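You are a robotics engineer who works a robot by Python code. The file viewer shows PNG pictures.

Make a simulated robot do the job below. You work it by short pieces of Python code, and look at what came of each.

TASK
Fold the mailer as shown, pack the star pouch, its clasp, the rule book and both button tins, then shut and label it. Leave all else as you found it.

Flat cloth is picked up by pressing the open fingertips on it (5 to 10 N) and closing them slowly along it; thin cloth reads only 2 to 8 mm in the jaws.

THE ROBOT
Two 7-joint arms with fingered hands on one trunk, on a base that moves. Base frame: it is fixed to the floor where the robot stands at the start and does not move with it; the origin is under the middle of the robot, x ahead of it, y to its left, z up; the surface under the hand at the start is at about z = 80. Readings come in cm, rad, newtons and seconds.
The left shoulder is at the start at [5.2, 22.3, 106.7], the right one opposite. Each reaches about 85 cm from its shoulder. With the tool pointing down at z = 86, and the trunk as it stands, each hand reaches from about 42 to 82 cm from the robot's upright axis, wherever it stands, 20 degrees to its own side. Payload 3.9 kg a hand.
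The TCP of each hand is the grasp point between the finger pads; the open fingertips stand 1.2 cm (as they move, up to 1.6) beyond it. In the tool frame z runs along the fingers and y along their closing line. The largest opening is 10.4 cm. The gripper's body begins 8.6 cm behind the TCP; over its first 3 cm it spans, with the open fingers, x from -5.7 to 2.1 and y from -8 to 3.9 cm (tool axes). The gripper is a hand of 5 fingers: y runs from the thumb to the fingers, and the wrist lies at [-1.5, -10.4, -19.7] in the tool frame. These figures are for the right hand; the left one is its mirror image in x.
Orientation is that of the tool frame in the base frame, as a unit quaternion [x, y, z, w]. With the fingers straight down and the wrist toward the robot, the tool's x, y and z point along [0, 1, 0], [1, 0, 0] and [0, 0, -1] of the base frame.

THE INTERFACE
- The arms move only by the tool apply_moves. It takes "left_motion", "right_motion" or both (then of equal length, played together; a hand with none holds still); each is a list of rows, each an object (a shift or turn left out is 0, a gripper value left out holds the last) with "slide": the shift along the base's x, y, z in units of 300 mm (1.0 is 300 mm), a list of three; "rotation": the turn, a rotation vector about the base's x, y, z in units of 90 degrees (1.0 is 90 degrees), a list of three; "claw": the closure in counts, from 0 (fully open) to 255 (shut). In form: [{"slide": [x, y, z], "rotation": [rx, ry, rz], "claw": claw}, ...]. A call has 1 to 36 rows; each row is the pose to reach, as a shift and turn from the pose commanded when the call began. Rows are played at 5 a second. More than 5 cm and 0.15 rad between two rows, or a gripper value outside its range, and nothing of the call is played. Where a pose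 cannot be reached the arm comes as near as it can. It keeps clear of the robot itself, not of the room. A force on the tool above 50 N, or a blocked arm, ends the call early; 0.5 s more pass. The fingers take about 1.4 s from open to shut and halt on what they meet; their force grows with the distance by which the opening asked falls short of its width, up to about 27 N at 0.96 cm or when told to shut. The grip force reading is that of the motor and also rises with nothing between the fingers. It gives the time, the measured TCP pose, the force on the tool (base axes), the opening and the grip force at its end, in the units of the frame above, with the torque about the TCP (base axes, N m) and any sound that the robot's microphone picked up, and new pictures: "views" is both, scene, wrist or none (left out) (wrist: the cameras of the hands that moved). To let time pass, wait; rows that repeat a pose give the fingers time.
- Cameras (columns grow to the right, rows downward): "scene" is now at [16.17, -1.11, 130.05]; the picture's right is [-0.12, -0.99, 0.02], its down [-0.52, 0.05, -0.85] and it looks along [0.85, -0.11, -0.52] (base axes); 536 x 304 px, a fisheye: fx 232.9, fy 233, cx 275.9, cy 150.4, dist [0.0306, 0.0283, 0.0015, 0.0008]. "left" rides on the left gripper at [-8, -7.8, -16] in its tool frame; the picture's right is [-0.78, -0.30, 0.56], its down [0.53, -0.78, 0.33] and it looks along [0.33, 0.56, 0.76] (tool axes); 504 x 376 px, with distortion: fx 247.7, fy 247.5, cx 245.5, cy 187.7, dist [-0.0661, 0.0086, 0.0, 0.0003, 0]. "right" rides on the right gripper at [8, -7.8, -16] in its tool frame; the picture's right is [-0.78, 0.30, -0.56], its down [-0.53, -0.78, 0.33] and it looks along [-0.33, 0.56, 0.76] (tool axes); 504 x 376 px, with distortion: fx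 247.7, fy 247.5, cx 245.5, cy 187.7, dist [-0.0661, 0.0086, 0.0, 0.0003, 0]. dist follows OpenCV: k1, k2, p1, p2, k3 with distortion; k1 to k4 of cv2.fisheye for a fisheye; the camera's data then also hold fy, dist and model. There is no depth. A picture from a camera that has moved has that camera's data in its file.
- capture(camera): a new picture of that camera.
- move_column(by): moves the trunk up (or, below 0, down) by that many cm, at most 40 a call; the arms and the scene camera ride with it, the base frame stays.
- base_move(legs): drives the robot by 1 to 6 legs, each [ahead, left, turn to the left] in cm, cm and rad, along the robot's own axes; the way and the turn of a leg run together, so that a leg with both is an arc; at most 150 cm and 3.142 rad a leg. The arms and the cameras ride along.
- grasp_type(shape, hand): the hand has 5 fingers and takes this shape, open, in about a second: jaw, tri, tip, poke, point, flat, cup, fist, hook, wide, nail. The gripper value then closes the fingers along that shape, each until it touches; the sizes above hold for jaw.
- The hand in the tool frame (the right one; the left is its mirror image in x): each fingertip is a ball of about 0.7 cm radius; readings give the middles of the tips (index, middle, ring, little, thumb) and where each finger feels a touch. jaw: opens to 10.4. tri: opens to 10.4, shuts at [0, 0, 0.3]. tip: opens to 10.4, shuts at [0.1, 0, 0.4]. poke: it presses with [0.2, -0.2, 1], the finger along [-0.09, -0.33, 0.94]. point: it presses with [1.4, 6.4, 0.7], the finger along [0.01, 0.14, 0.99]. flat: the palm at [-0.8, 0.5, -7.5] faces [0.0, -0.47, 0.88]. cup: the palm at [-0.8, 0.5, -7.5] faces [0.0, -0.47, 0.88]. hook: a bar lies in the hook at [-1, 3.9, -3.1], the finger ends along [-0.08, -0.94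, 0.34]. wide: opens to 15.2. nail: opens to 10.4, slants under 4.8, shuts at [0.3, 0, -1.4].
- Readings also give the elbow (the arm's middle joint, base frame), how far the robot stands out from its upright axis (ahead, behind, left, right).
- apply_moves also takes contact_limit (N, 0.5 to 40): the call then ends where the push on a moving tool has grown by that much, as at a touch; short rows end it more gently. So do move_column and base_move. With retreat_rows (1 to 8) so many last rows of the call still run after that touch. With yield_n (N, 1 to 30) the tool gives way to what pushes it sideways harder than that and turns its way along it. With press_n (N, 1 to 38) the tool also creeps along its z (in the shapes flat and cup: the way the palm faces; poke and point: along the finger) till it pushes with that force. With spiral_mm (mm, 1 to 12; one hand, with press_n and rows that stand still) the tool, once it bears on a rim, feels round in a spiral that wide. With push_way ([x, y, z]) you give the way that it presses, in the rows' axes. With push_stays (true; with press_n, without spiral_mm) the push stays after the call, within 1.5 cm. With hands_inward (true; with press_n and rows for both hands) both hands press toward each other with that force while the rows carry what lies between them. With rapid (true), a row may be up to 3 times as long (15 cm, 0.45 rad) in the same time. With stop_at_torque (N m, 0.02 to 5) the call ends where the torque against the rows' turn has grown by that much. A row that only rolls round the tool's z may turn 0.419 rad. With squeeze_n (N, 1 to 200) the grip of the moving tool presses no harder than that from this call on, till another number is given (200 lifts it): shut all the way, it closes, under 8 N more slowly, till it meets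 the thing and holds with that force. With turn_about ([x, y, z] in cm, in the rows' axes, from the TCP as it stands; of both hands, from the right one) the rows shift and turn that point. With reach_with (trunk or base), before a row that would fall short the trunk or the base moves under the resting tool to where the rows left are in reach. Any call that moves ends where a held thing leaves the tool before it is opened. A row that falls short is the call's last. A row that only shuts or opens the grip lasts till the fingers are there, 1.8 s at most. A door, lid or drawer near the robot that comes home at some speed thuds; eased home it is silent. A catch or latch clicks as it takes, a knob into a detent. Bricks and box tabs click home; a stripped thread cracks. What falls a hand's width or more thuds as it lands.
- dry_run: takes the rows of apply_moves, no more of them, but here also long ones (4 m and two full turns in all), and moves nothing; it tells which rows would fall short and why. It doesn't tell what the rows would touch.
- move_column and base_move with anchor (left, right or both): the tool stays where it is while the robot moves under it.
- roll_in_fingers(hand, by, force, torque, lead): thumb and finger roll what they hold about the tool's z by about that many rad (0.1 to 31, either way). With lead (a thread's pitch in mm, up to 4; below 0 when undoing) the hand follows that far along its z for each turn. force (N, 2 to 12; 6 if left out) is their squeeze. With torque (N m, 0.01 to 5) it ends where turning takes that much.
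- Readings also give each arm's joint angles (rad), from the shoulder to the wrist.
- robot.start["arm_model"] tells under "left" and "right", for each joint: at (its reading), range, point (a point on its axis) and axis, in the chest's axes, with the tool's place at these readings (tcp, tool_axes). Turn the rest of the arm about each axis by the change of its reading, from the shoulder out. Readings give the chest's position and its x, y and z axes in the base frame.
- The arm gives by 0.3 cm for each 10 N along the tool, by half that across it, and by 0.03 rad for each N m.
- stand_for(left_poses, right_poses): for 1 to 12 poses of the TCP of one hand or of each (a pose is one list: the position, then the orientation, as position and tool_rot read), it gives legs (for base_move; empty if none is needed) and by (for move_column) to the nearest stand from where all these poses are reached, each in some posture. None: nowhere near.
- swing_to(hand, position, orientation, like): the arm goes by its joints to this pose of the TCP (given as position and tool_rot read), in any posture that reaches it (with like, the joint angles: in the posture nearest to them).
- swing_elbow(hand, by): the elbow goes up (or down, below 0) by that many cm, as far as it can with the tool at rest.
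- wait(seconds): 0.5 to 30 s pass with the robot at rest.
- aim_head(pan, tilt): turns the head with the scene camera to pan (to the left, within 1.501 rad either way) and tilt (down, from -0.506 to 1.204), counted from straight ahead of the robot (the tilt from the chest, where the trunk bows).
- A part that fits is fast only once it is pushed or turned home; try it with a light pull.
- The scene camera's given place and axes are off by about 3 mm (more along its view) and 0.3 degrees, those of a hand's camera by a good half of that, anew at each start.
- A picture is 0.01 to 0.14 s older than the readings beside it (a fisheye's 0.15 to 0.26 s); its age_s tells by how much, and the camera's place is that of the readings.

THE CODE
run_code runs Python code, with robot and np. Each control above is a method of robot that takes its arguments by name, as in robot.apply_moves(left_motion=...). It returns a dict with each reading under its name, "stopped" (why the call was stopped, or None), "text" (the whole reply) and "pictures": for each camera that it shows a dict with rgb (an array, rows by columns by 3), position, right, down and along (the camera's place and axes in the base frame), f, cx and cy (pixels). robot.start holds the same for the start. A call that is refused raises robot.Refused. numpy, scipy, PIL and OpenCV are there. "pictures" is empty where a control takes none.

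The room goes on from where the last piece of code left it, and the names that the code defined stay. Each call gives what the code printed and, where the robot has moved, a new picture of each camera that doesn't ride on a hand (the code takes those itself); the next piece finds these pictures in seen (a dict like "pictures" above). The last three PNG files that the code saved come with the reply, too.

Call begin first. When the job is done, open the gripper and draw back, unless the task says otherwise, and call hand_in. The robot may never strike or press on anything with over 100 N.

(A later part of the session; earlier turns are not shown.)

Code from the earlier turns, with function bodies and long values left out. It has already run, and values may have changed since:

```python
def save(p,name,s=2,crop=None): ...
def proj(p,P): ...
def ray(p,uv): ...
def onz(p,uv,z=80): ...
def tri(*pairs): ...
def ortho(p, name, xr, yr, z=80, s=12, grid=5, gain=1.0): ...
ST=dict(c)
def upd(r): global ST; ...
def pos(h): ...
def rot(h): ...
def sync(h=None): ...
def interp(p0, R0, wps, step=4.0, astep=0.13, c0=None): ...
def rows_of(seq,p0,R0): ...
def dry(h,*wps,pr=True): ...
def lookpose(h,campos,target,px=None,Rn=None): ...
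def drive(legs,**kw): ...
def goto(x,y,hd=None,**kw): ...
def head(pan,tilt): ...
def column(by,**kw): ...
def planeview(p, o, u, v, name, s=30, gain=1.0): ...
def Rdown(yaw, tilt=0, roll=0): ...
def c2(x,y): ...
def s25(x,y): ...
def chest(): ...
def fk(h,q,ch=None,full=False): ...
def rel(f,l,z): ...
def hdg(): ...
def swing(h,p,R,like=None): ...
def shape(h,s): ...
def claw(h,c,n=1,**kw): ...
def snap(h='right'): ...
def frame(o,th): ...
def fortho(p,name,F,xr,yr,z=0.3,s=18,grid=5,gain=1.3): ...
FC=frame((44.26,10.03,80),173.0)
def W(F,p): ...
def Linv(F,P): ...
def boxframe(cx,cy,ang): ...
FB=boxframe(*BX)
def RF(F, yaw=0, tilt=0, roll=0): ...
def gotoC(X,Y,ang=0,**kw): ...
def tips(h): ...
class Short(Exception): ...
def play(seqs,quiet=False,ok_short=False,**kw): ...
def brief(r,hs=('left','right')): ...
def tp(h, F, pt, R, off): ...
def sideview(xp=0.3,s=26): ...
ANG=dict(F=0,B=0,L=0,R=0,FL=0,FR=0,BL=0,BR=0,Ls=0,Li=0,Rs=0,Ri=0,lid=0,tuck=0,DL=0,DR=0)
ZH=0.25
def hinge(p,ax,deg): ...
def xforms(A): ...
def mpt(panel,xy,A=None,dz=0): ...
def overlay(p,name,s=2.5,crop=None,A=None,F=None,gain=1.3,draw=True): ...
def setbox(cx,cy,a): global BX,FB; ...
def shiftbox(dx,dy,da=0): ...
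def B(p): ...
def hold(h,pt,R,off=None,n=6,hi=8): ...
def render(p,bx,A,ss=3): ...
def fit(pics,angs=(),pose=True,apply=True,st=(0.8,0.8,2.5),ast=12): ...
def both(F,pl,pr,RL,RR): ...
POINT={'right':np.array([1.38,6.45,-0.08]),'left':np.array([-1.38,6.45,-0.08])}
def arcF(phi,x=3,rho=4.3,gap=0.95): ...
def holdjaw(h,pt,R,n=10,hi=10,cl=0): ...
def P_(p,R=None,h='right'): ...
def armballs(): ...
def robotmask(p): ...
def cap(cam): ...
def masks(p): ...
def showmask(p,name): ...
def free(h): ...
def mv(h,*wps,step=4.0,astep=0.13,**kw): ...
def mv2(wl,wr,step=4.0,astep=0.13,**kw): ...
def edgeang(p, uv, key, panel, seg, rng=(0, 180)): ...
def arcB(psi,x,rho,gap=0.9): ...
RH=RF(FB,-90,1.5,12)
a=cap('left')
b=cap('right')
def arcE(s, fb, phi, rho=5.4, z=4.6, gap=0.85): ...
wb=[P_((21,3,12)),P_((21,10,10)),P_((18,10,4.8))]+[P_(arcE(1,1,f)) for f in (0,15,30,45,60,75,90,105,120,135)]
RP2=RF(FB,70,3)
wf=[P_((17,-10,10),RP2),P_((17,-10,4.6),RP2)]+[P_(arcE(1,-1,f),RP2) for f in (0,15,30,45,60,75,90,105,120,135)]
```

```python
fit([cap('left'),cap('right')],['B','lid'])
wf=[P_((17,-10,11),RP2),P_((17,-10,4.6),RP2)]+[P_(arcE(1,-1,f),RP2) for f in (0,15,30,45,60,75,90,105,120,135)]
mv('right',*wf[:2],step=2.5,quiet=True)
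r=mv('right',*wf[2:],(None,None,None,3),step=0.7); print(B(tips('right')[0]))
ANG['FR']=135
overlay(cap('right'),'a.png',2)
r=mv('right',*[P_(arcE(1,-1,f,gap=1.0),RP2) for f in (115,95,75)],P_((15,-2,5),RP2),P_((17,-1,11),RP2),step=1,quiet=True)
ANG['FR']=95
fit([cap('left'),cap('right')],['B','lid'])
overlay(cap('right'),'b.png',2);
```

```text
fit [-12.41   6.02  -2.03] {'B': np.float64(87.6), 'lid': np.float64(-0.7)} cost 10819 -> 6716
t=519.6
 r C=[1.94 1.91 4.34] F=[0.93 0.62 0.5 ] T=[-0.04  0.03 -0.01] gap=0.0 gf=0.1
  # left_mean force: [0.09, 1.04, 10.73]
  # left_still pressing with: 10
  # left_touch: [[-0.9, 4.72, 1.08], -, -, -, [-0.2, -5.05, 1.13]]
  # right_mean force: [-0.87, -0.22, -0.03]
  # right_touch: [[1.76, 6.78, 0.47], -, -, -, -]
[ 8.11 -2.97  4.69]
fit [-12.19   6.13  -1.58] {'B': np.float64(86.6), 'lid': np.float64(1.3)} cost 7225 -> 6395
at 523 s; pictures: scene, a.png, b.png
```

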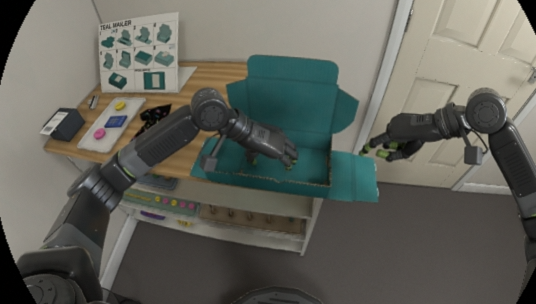

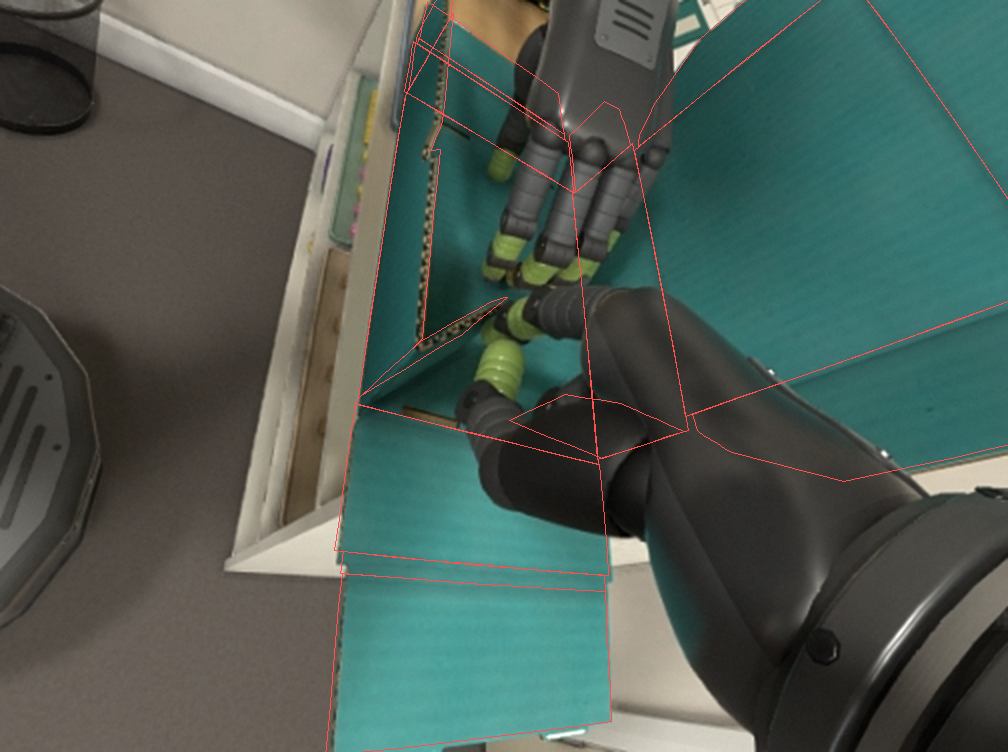

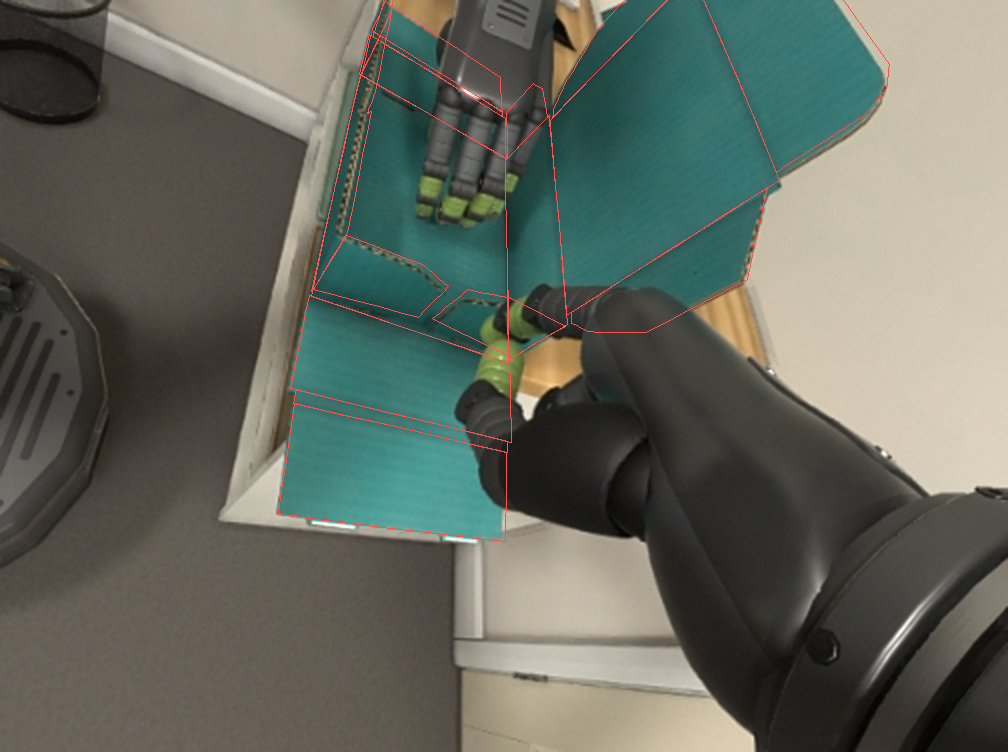

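```python
ANG.update(F=88,FR=92,BR=92)
mv('left',(pos('left')+[0,0,9],None),(W(FB,(-20,-2,14)),RF(FB,-35,3)),step=2.5,quiet=True)
gotoC(-16,-42)
shape('left','point'); shape('right','jaw')
RH=RF(FB,90,1.5,-12)
mv('right',(W(FB,(8,-1,12)),RH,70),quiet=True)
holdjaw('right',(4,-1),RH,n=10,hi=11,cl=70); print(B(tips('right')))
a=cap('left'); b=cap('right'); fit([a,b],['B','lid']); overlay(a,'a.png',2); overlay(b,'b.png',2)
def L_(p,R): return tp('left',FB,p,R,POINT['left'])
RP=RF(FB,-35,3); RP2=RF(FB,-70,3)
wb=[L_((-21,3,12),RP),L_((-21,10,10),RP),L_((-18,10,4.8),RP)]+[L_(arcE(-1,1,f),RP) for f in (0,15,30,45,60,75,90,105,120,137)]
wf=[L_((-17,-10,11),RP2),L_((-17,-10,4.6),RP2)]+[L_(arcE(-1,-1,f),RP2) for f in (0,15,30,45,60,75,90,105,120,137)]
dry('left',*wb); dry('left',*wf);
```

```text
base [64.86, 49.72, -1.697] None
left point [[-1.38, 6.48, -0.13], [1.01, -0.84, -5.11], [2.46, -1.02, -6.0], [3.68, -1.07, -6.15], [-1.74, 3.4, -2.72]] 0.02 [83.79, 0.51, 93.66] None
right jaw [[0.61, 5.75, 0.32], [-1.13, 5.05, 0.52], [-2.78, 5.13, 0.17], [-4.38, 4.79, -1.47], [0.05, -5.64, 0.26]] 9.52 [40.8, 6.88, 90.65] None
t=537.5
 r C=[-8.1   4.91  1.59] F=[ 1.25 -1.96  9.1 ] T=[-0.05 -0.32 -0.04] gap=7.42 gf=1.4
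  # left_mean force: [0.09, -0.08, -0.01]
  # right_mean force: [-0.13, 1.55, 9.37]
  # right_still pressing with: 10
  # right_touch: [[0.98, 4.58, 1.26], -, -, -, [0.28, -5.11, 1.09]]
[[-0.1  -1.64  1.28]
 [-0.29  0.06  1.5 ]
 [-0.43  1.48  2.29]
 [-0.54  2.79  3.97]
 [ 8.63 -1.04  1.22]]
fit [-11.94   6.13  -1.79] {'B': np.float64(91.6), 'lid': np.float64(-7.7)} cost 9181 -> 8291
left 13 rows: every row is in reach
left fingertips at the last pose, as now bent (base frame): [[62.6, -1.6, 84.5], [69.3, 1.9, 89.9], [70.5, 1.0, 90.4], [71.5, 0.3, 90.8], [64.5, 1.0, 87.0]]
left 13 rows: every row is in reach
left fingertips at the last pose, as now bent (base frame): [[63.6, 4.4, 84.5], [71.1, 3.4, 89.9], [71.6, 2.0, 90.4], [72.0, 0.8, 90.8], [66.7, 5.4, 87.0]]
at 538 s; pictures: scene, a.png, b.png
```

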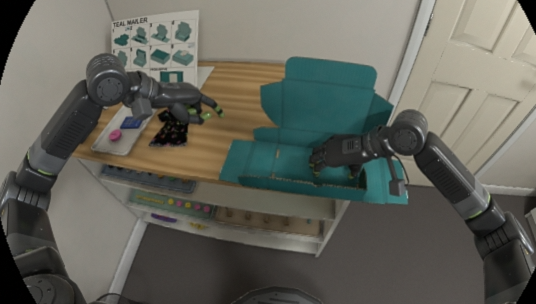

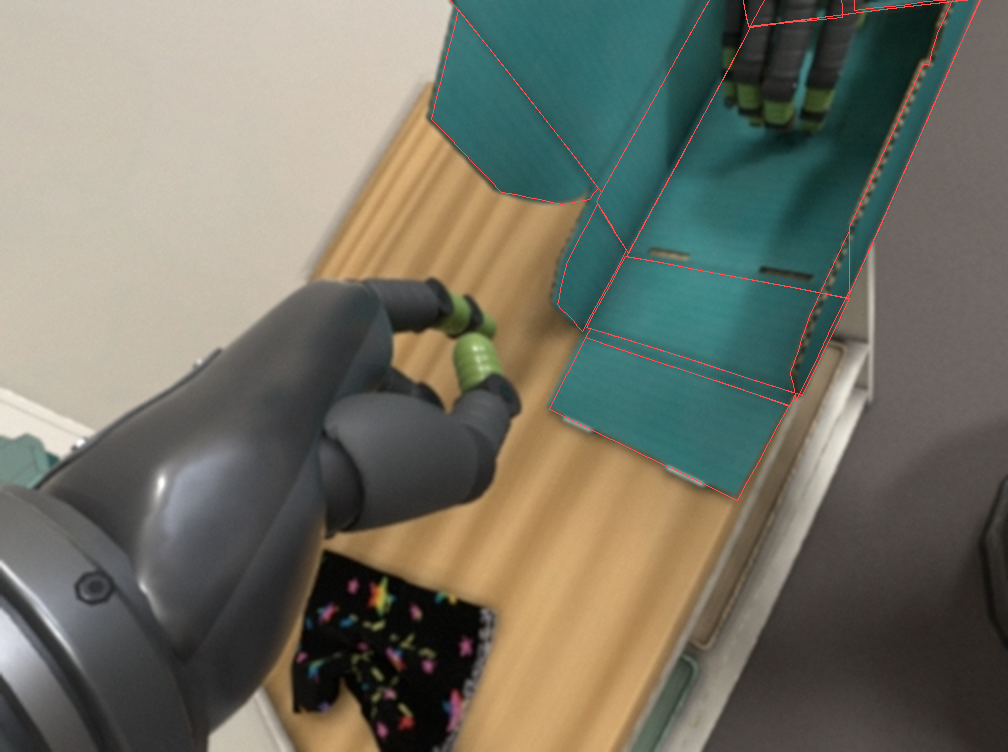

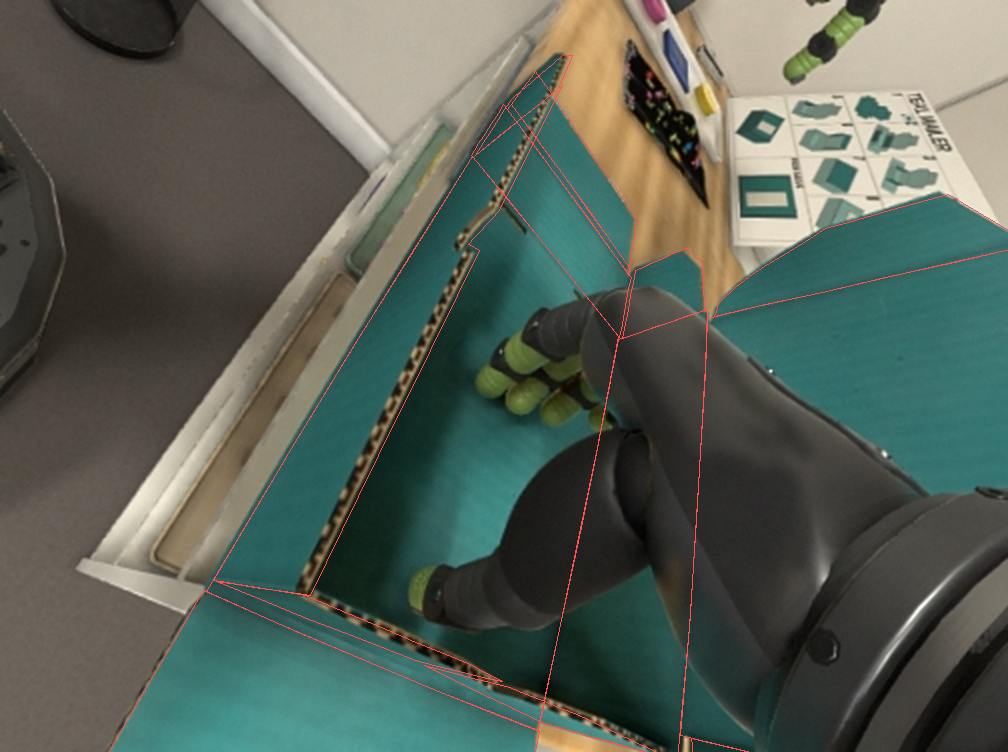

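```python
ANG.update(B=88,lid=-2)
mv('left',*wb[:3],step=2.5,quiet=True)
r=mv('left',*wb[3:],(None,None,None,3),step=0.7); print(B(tips('left')[0]))
r=mv('left',*[L_(arcE(-1,1,f,gap=1.0),RP) for f in (115,95,75)],L_((-15,0,5),RP),L_((-17,-1,11),RP),step=1,quiet=True)
ANG['BL']=93
overlay(cap('right'),'a.png',2)
mv('left',*wf[:2],step=2.5,quiet=True)
r=mv('left',*wf[2:],(None,None,None,3),step=0.7); print(B(tips('left')[0]))
r=mv('left',*[L_(arcE(-1,-1,f,gap=1.0),RP2) for f in (115,95,75)],L_((-15,-2,5),RP2),L_((-17,-1,12),RP2),step=1,quiet=True)
ANG['FL']=93
a=cap('left'); b=cap('right'); fit([a,b],['B','lid']); overlay(a,'b.png',2); overlay(b,'c.png',2);
```

```text
t=547.3
 l C=[-24.36   5.15   4.25] F=[-0.25 -1.24  0.2 ] T=[0. 0. 0.] gap=9.6 gf=0.0
  # left_mean force: [0.97, 0.46, 0.62]
  # left_touch: [[-1.47, 6.94, -0.01], -, -, -, -]
  # right_mean force: [0.59, 1.74, 9.31]
  # right_still pressing with: 10
  # right_touch: [[0.9, 4.77, 1.14], -, -, -, [0.27, -5.12, 1.03]]
[-7.66  2.87  4.56]
t=561.5
 l C=[-26.09   2.57   4.11] F=[-0.47 -0.26  0.  ] T=[ 0.02 -0.02  0.07] gap=9.61 gf=0.1
  # left_mean force: [0.5, -0.51, 0.03]
  # left_touch: [[-1.98, 6.8, 0.28], -, -, -, -]
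  # right_mean force: [0.47, 1.26, 9.77]
  # right_still pressing with: 10
  # right_touch: [[0.86, 4.8, 1.13], -, -, -, [0.24, -5.16, 1.04]]
[-7.65 -3.13  4.59]
fit [-11.92   6.13  -1.56] {'B': np.float64(88.2), 'lid': np.float64(-1.4)} cost 8365 -> 8092
at 565 s; pictures: scene, a.png, b.png, c.png
```

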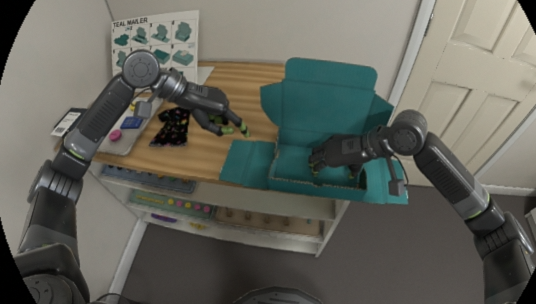

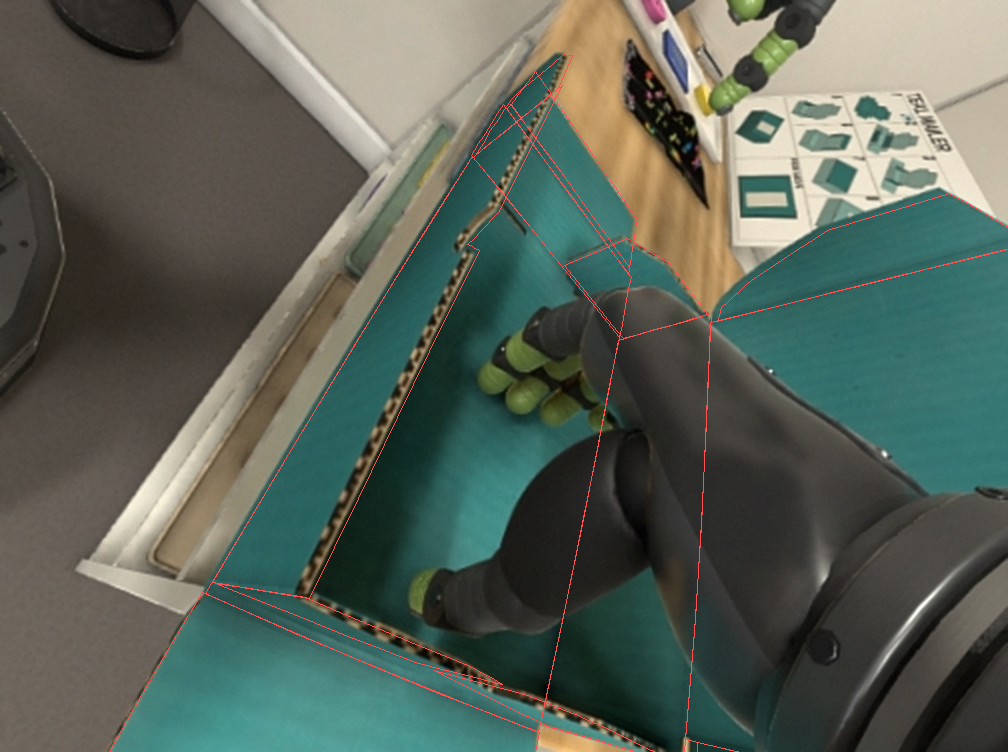

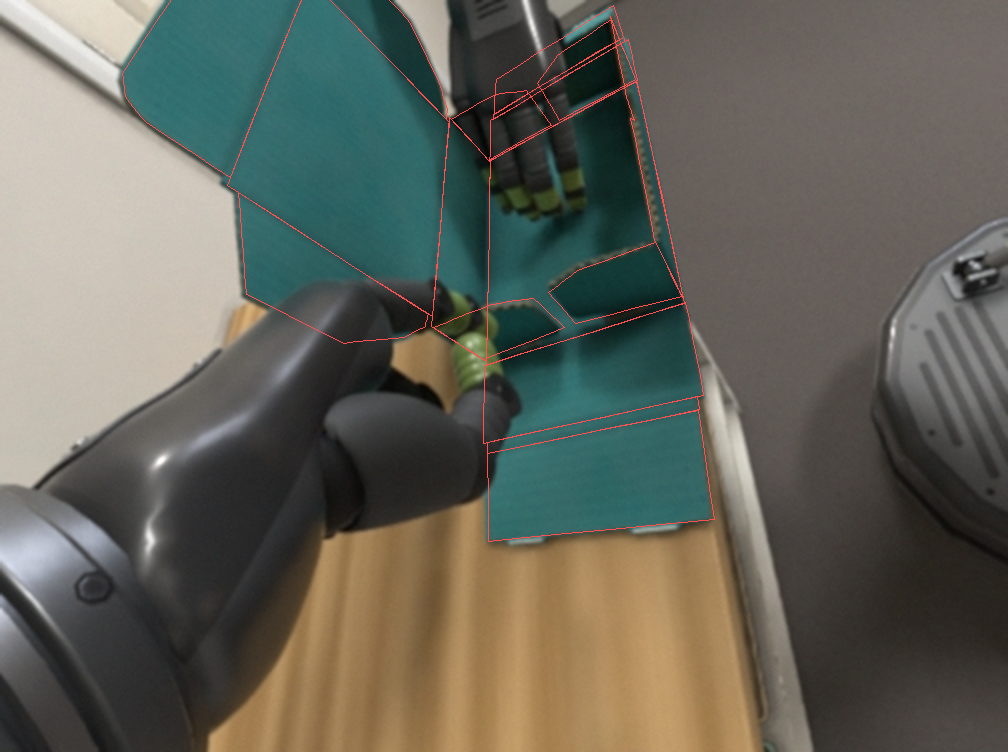

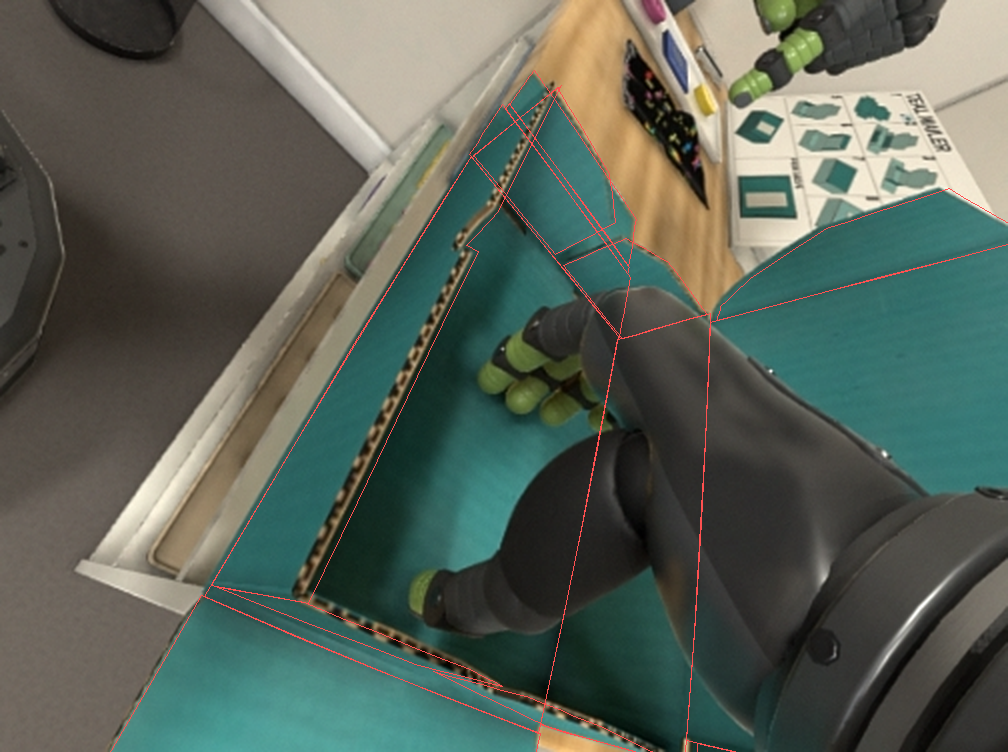

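```python
ANG.update(F=87,FL=93,BL=93)
mv('right',(pos('right')+[0,0,9],None),(W(FB,(20,-3,14)),RF(FB,80,10)),step=2.5,quiet=True)
mv('left',(W(FB,(-22,-2,14)),RF(FB,-80,0)),quiet=True)
gotoC(-7,-41)
shape('left','jaw')
RH=RF(FB,-90,1.5,12)
mv('left',(W(FB,(-8,-1,12)),RH,70),quiet=True)
holdjaw('left',(-4,-1),RH,n=15,hi=11,cl=70); print(B(tips('left')))
def jawpose(s,Pf,tilt=None,d=None,Pt=None,y=-1.5):
    Pf=np.array(Pf,float)
    if Pt is None: Pt=Pf+d*np.array([np.cos(np.radians(tilt)),-np.sin(np.radians(tilt))])
    Pt=np.array(Pt,float); d=np.linalg.norm(Pf-Pt); tilt=np.degrees(np.arctan2(Pf[1]-Pt[1],Pt[0]-Pf[0]))
    R=RF(FB,90*s,tilt); m=(Pf+Pt)/2
    return (W(FB,(s*m[0],y,m[1]))-R.apply([0,0,0.35]),R,float(np.clip((11.8-d)/10.3*255,0,255)))
def arcS(psi,rho=10.7,gap=0.9):
    a=np.radians(psi); return (11.3+rho*np.cos(a)+gap*np.sin(a),ZH+rho*np.sin(a)-gap*np.cos(a))
def arcI(th,rho=4.3,gap=0.9):
    a=np.radians(th); hx,hz=11.3-0.8*np.sin(a/2),6.45+0.8*np.cos(a/2)
    return (hx-rho*np.sin(a)+gap*np.cos(a),hz+rho*np.cos(a)+gap*np.sin(a))
s=1
w0=[jawpose(s,(29,10),40,8),jawpose(s,(28,-2.6),40,8)]
w1=[jawpose(s,(22.3,-2.2),40,8)]+[jawpose(s,arcS(f),40,8) for f in range(0,101,10)]
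w2=[jawpose(s,arcI(35),40,8),jawpose(s,arcI(50),42,7.6),jawpose(s,arcI(65),42,7.2),jawpose(s,arcI(78),Pt=(12.2,4.7)),jawpose(s,arcI(90),Pt=(12.1,4.5))]
w3=[jawpose(s,arcI(105),Pt=(12.1,4.3)),jawpose(s,arcI(120),Pt=(12.1,4.0)),jawpose(s,arcI(135),Pt=(12.1,3.7)),jawpose(s,arcI(150),Pt=(12.1,3.3)),jawpose(s,arcI(165,4.1),Pt=(12.1,2.9))]
dry('right',*w0,*w1,*w2,*w3)
mv('right',*w0,quiet=True); print(B(tips('right')))
a=cap('left'); b=cap('right'); fit([a,b]); overlay(a,'a.png',2); overlay(b,'b.png',2);
```

```text
base [56.32, 50.18, -1.691] None
left jaw [[-0.59, 5.89, 0.33], [1.13, 5.01, 0.41], [2.79, 5.47, 0.1], [4.18, 4.84, -1.51], [-0.16, -5.59, 0.34]] 9.39 [68.46, 1.23, 94.0] None
t=578.7
 l C=[-15.9    5.16   1.47] F=[ 0.89 -1.5  15.3 ] T=[-0.05  0.43  0.06] gap=7.64 gf=0.1
  # left_mean force: [-0.08, 1.48, 13.92]
  # left_still pressing with: 15
  # left_touch: [[-1.01, 4.89, 1.07], -, -, -, [-0.31, -5.21, 1.09]]
  # right_mean force: [0.0, 0.22, -0.03]
[[ 0.61 -1.67  1.01]
 [ 0.61  0.04  1.33]
 [ 0.61  1.55  2.11]
 [ 0.73  2.88  3.86]
 [-8.49 -0.89  1.12]]
right 26 rows: every row is in reach
right fingertips at the last pose, as now bent (base frame): [[50.0, 5.5, 82.6], [49.7, 3.8, 82.6], [49.5, 2.2, 83.0], [49.5, 0.6, 84.4], [41.0, 6.2, 82.9]]
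[[28.1  -2.04 -2.52]
 [28.1  -0.35 -2.51]
 [28.26  1.21 -2.15]
 [29.04  2.71 -1.28]
 [34.25 -1.46 -7.58]]
fit [-12.34   6.11  -1.78] {} cost 6572 -> 6498
at 582 s; pictures: scene, a.png, b.png
```

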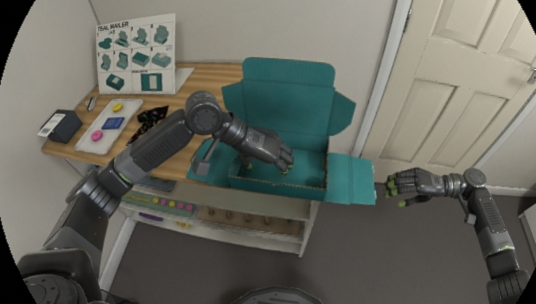

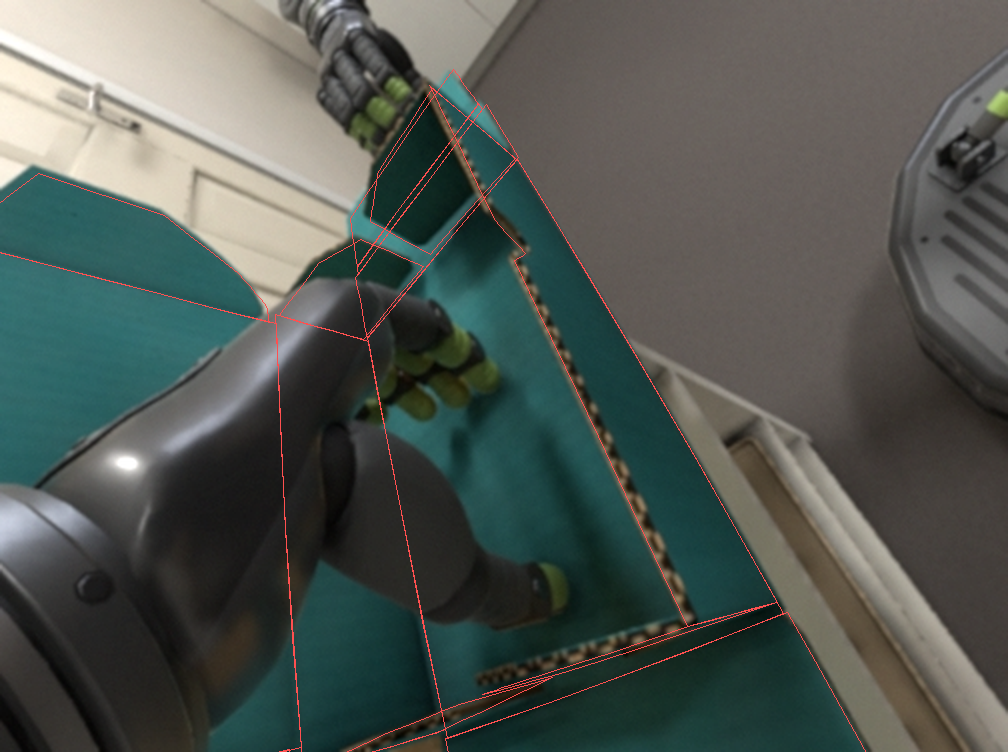

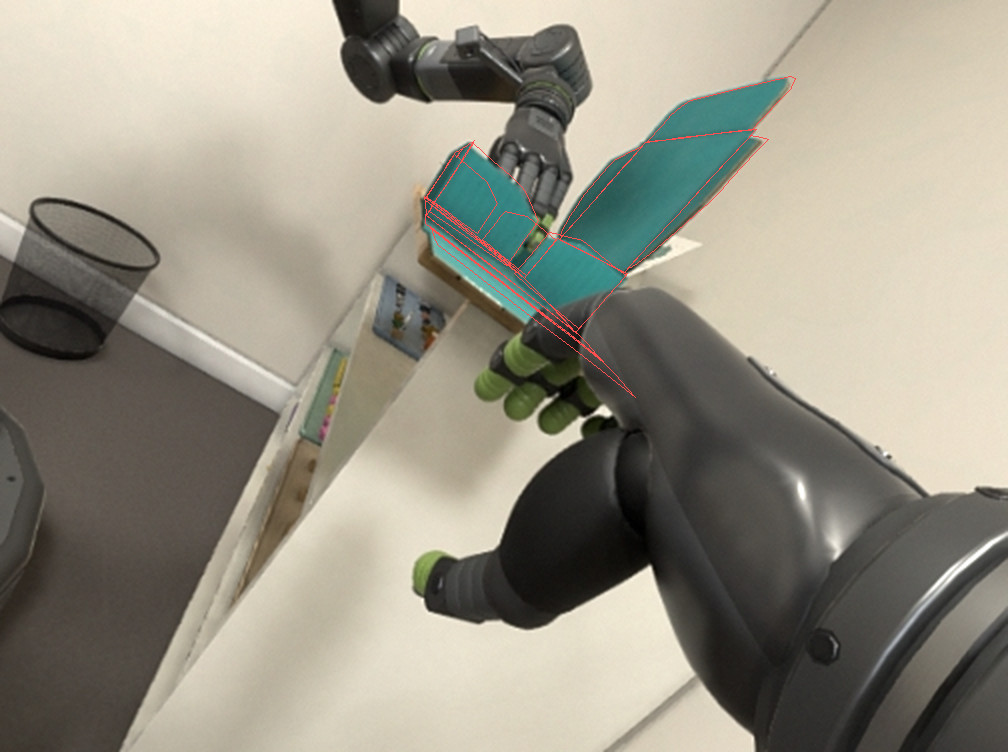

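```python
setbox(-12.2,6.1,-1.7)
def plan(s):
    w1=[jawpose(s,(22.3,-2.2),40,8)]+[jawpose(s,arcS(f),40,8) for f in range(0,101,10)]
    w2=[jawpose(s,arcI(35),40,8),jawpose(s,arcI(50),42,7.6),jawpose(s,arcI(65),42,7.2),jawpose(s,arcI(78),Pt=(12.2,4.7)),jawpose(s,arcI(90),Pt=(12.1,4.5))]
    w3=[jawpose(s,arcI(105),Pt=(12.1,4.3)),jawpose(s,arcI(120),Pt=(12.1,4.0)),jawpose(s,arcI(135),Pt=(12.1,3.7)),jawpose(s,arcI(150),Pt=(12.1,3.3)),jawpose(s,arcI(165,4.1),Pt=(12.1,2.9))]
    return w1,w2,w3
w1,w2,w3=plan(1)
r=mv('right',*w1,(None,None,None,3),step=0.8); print(B(tips('right')))
ANG.update(R=88,Rs=10,Ri=10)
a=cap('left'); b=cap('right'); overlay(a,'a.png',2); overlay(b,'b.png',2); overlay(cap('scene'),'c.png',crop='auto',draw=False);
```

```text
t=591.4
 r C=[1.51 4.4  8.69] F=[5.32 0.15 0.1 ] T=[-0.01  0.09  0.02] gap=6.5 gf=0.2
  # left_mean force: [2.43, 0.94, 14.81]
  # left_still pressing with: 15
  # left_touch: [[-0.95, 4.45, 1.07], -, -, -, [-0.21, -5.22, 1.07]]
  # right_mean force: [-4.96, 0.83, 0.11]
  # right_touch: [[0.95, 4.24, 1.24], [-0.68, 4.06, 1.33], -, -, -]
[[10.5  -1.88 10.88]
 [10.32 -0.15 10.93]
 [10.63  1.36 11.35]
 [11.4   2.87 12.23]
 [16.61 -1.25  5.9 ]]
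at 591 s; pictures: scene, a.png, b.png, c.png
```

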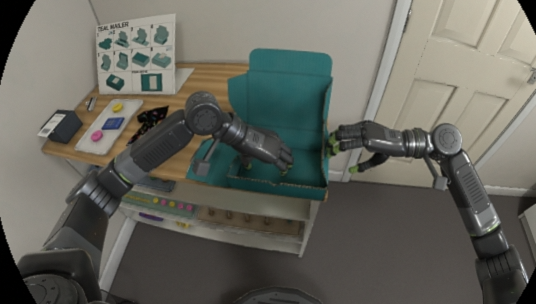

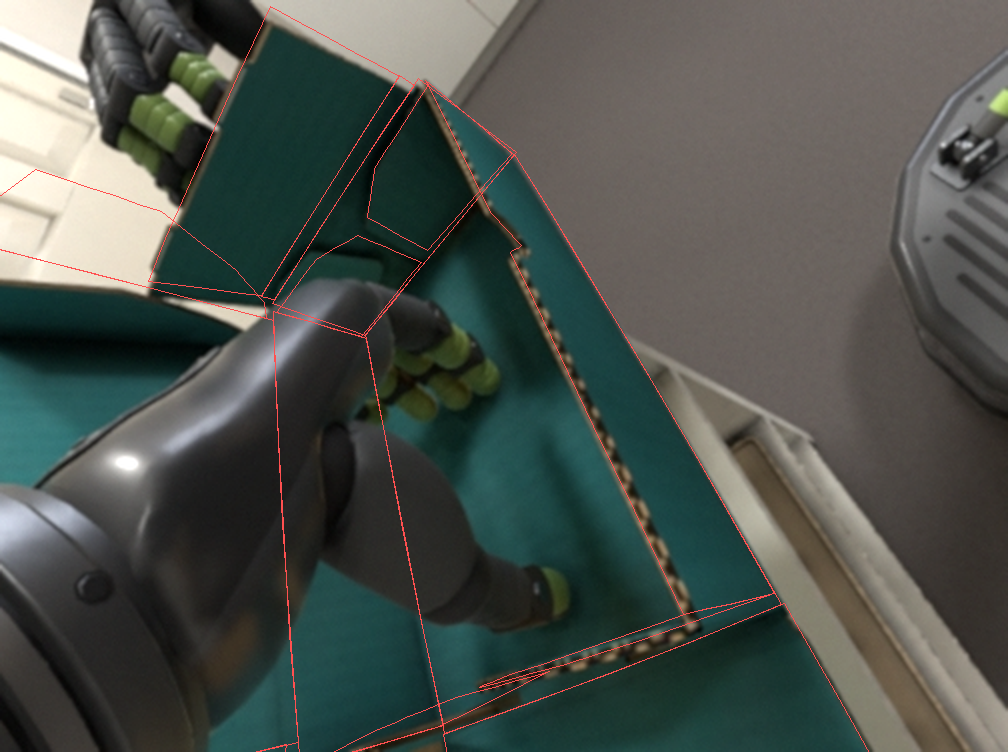

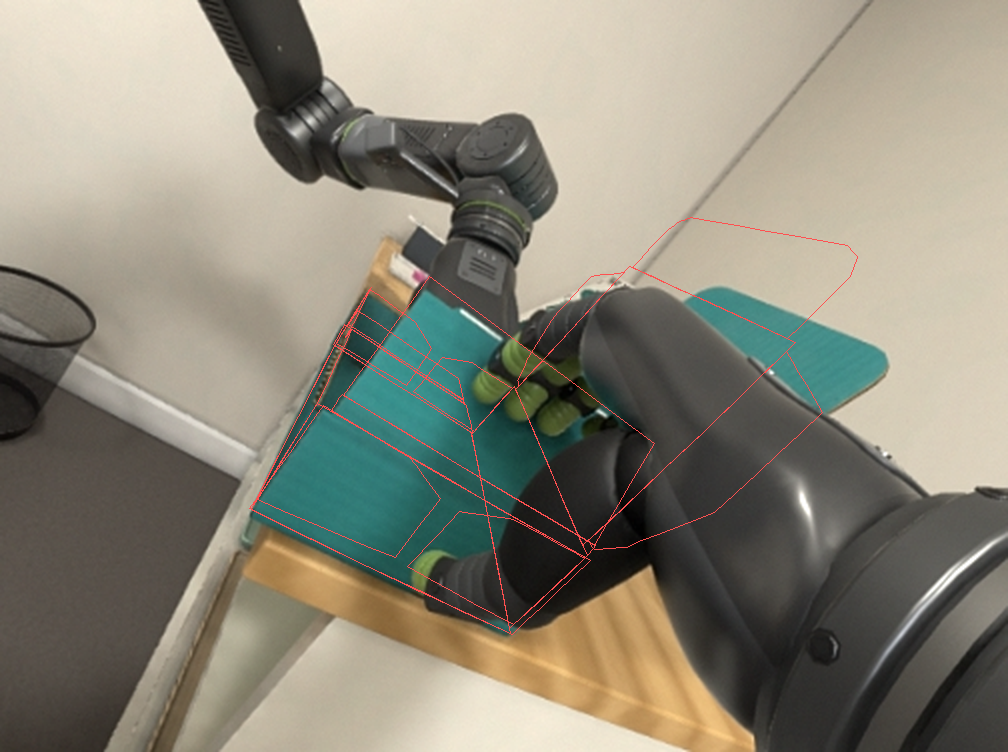

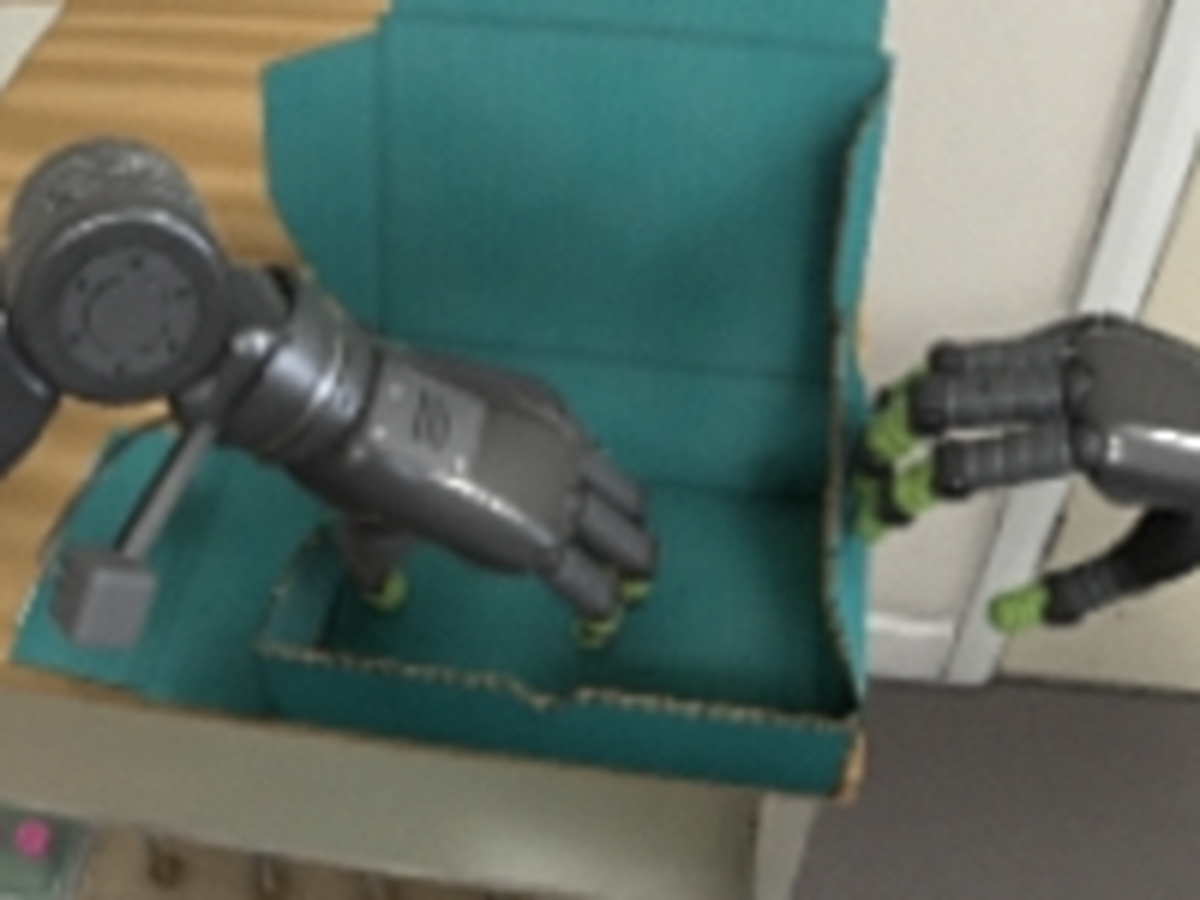

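```python
r=mv('right',*[jawpose(1,arcS(f),40,8) for f in (90,80,70,60,50,42)],jawpose(1,(24,7),40,8),jawpose(1,(24,14),30,8),step=0.8)
upd(robot.wait(seconds=1.5))
ANG.update(R=55,Rs=0,Ri=0,DR=50)
a=cap('left'); b=cap('right'); fit([a,b],['B','lid','DR','R','Ri'],pose=False); overlay(a,'a.png',2); overlay(b,'b.png',2); overlay(cap('scene'),'c.png',crop='auto',draw=False);
```

```text
t=598.5
 r C=[15.35  3.81 12.36] F=[-0.21  0.07  0.3 ] T=[ 0.01 -0.06 -0.03] gap=6.41 gf=0.1
  # left_still pressing with: 15
  # left_touch: [[-0.86, 4.63, 1.1], -, -, -, [-0.22, -5.29, 1.13]]
fit [-12.2   6.1  -1.7] {'B': np.float64(80.7), 'lid': np.float64(-1.7), 'DR': np.float64(83.2), 'R': np.float64(66.3), 'Ri': np.float64(-9.6)} cost 13072 -> 7566
at 600 s; pictures: scene, a.png, b.png, c.png
```

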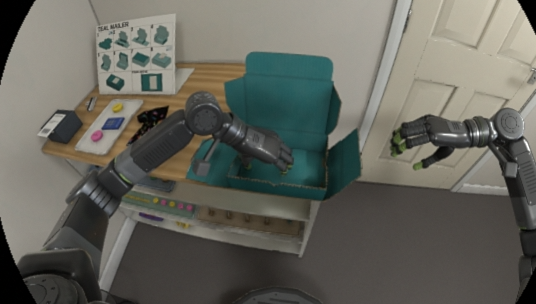

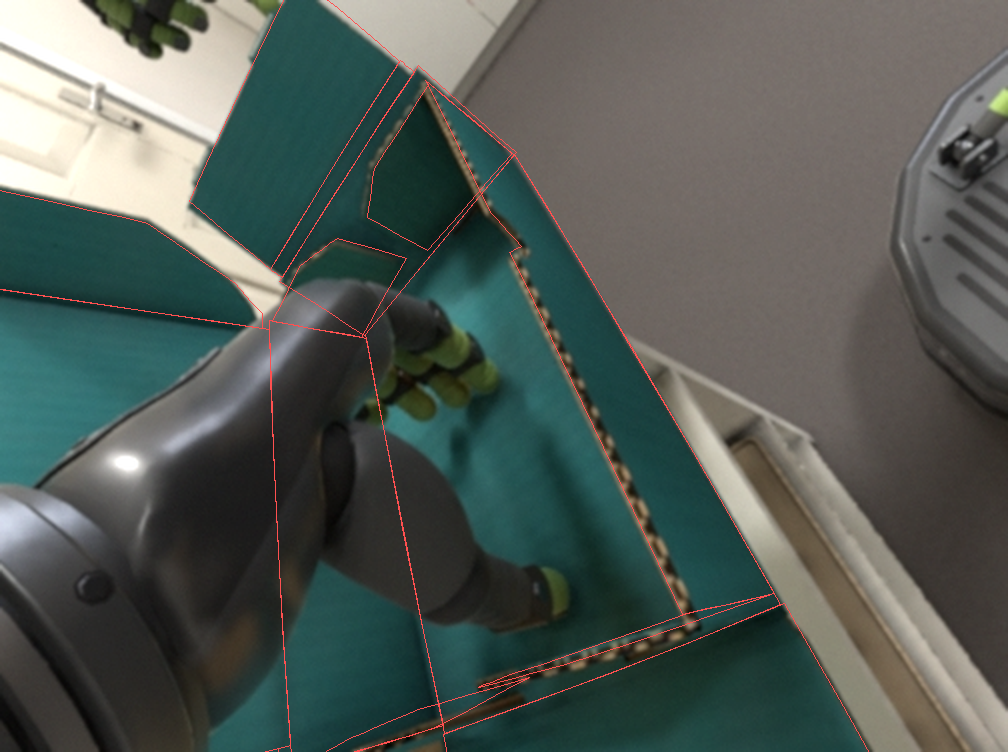

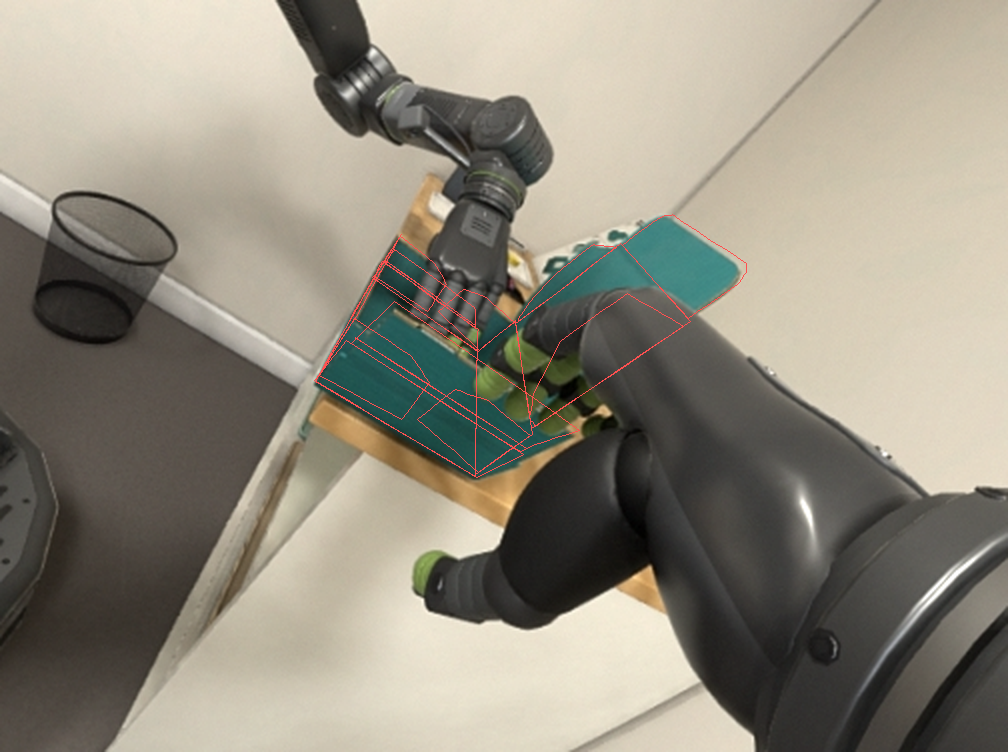

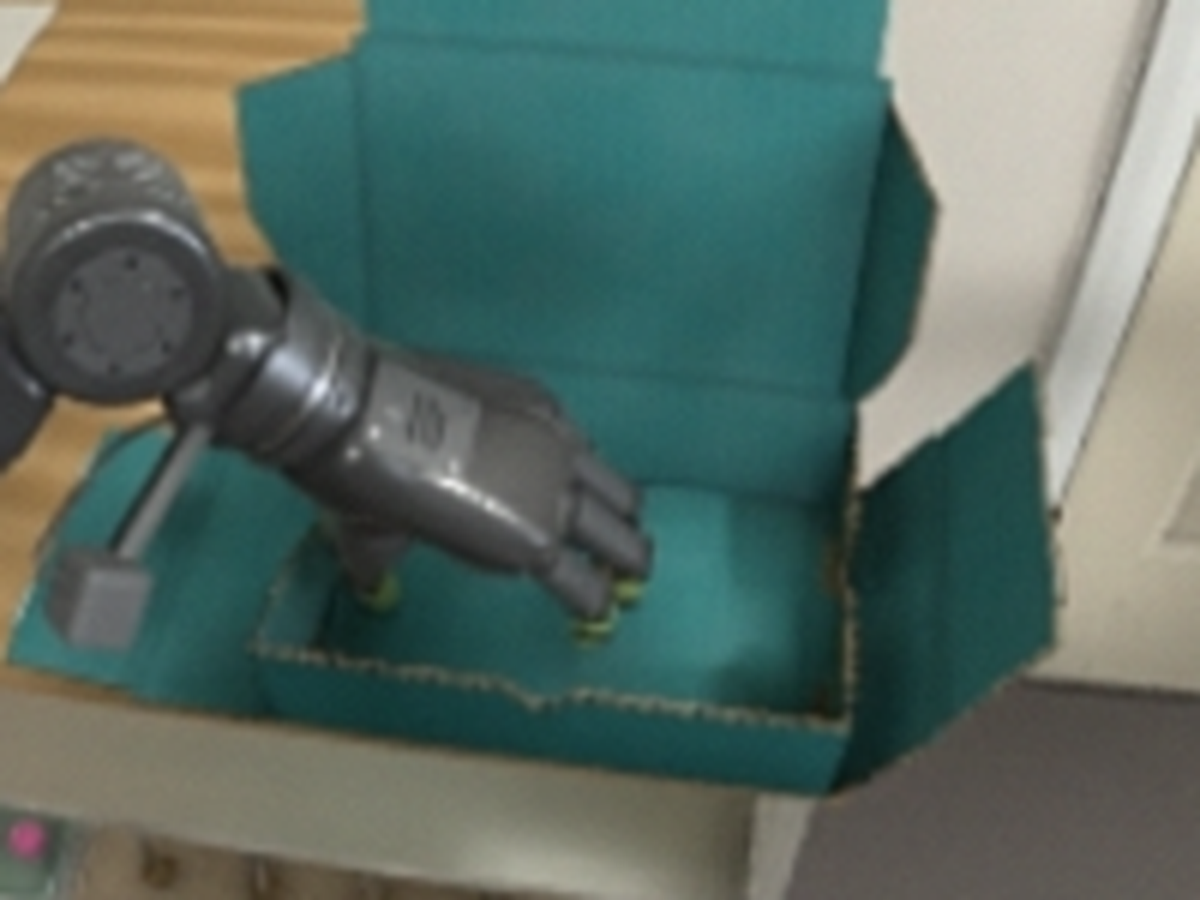

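```python
ANG.update(B=81,lid=-2,DR=72,R=63,Rs=0,Ri=0)
mv('left',(pos('left')+[0,0,9],None),(W(FC,(-36,2,16)),RF(FC,-60,0)),step=2.5,quiet=True)
R=RF(FB,0)
mv('right',(W(FB,(22,-8,18)),RF(FB,45,10)),(W(FB,(3.5,-7.7,13)),R,150),(W(FB,(3.5,-7.7,4.3)),R),quiet=True)
a=cap('left'); b=cap('right'); fit([a,b],['B','R']); overlay(a,'a.png',2); overlay(b,'b.png',2);
```

```text
fit [-12.31   6.17  -1.17] {'B': np.float64(80.3), 'R': np.float64(60.8)} cost 7631 -> 6733
at 608 s; pictures: scene, a.png, b.png
```

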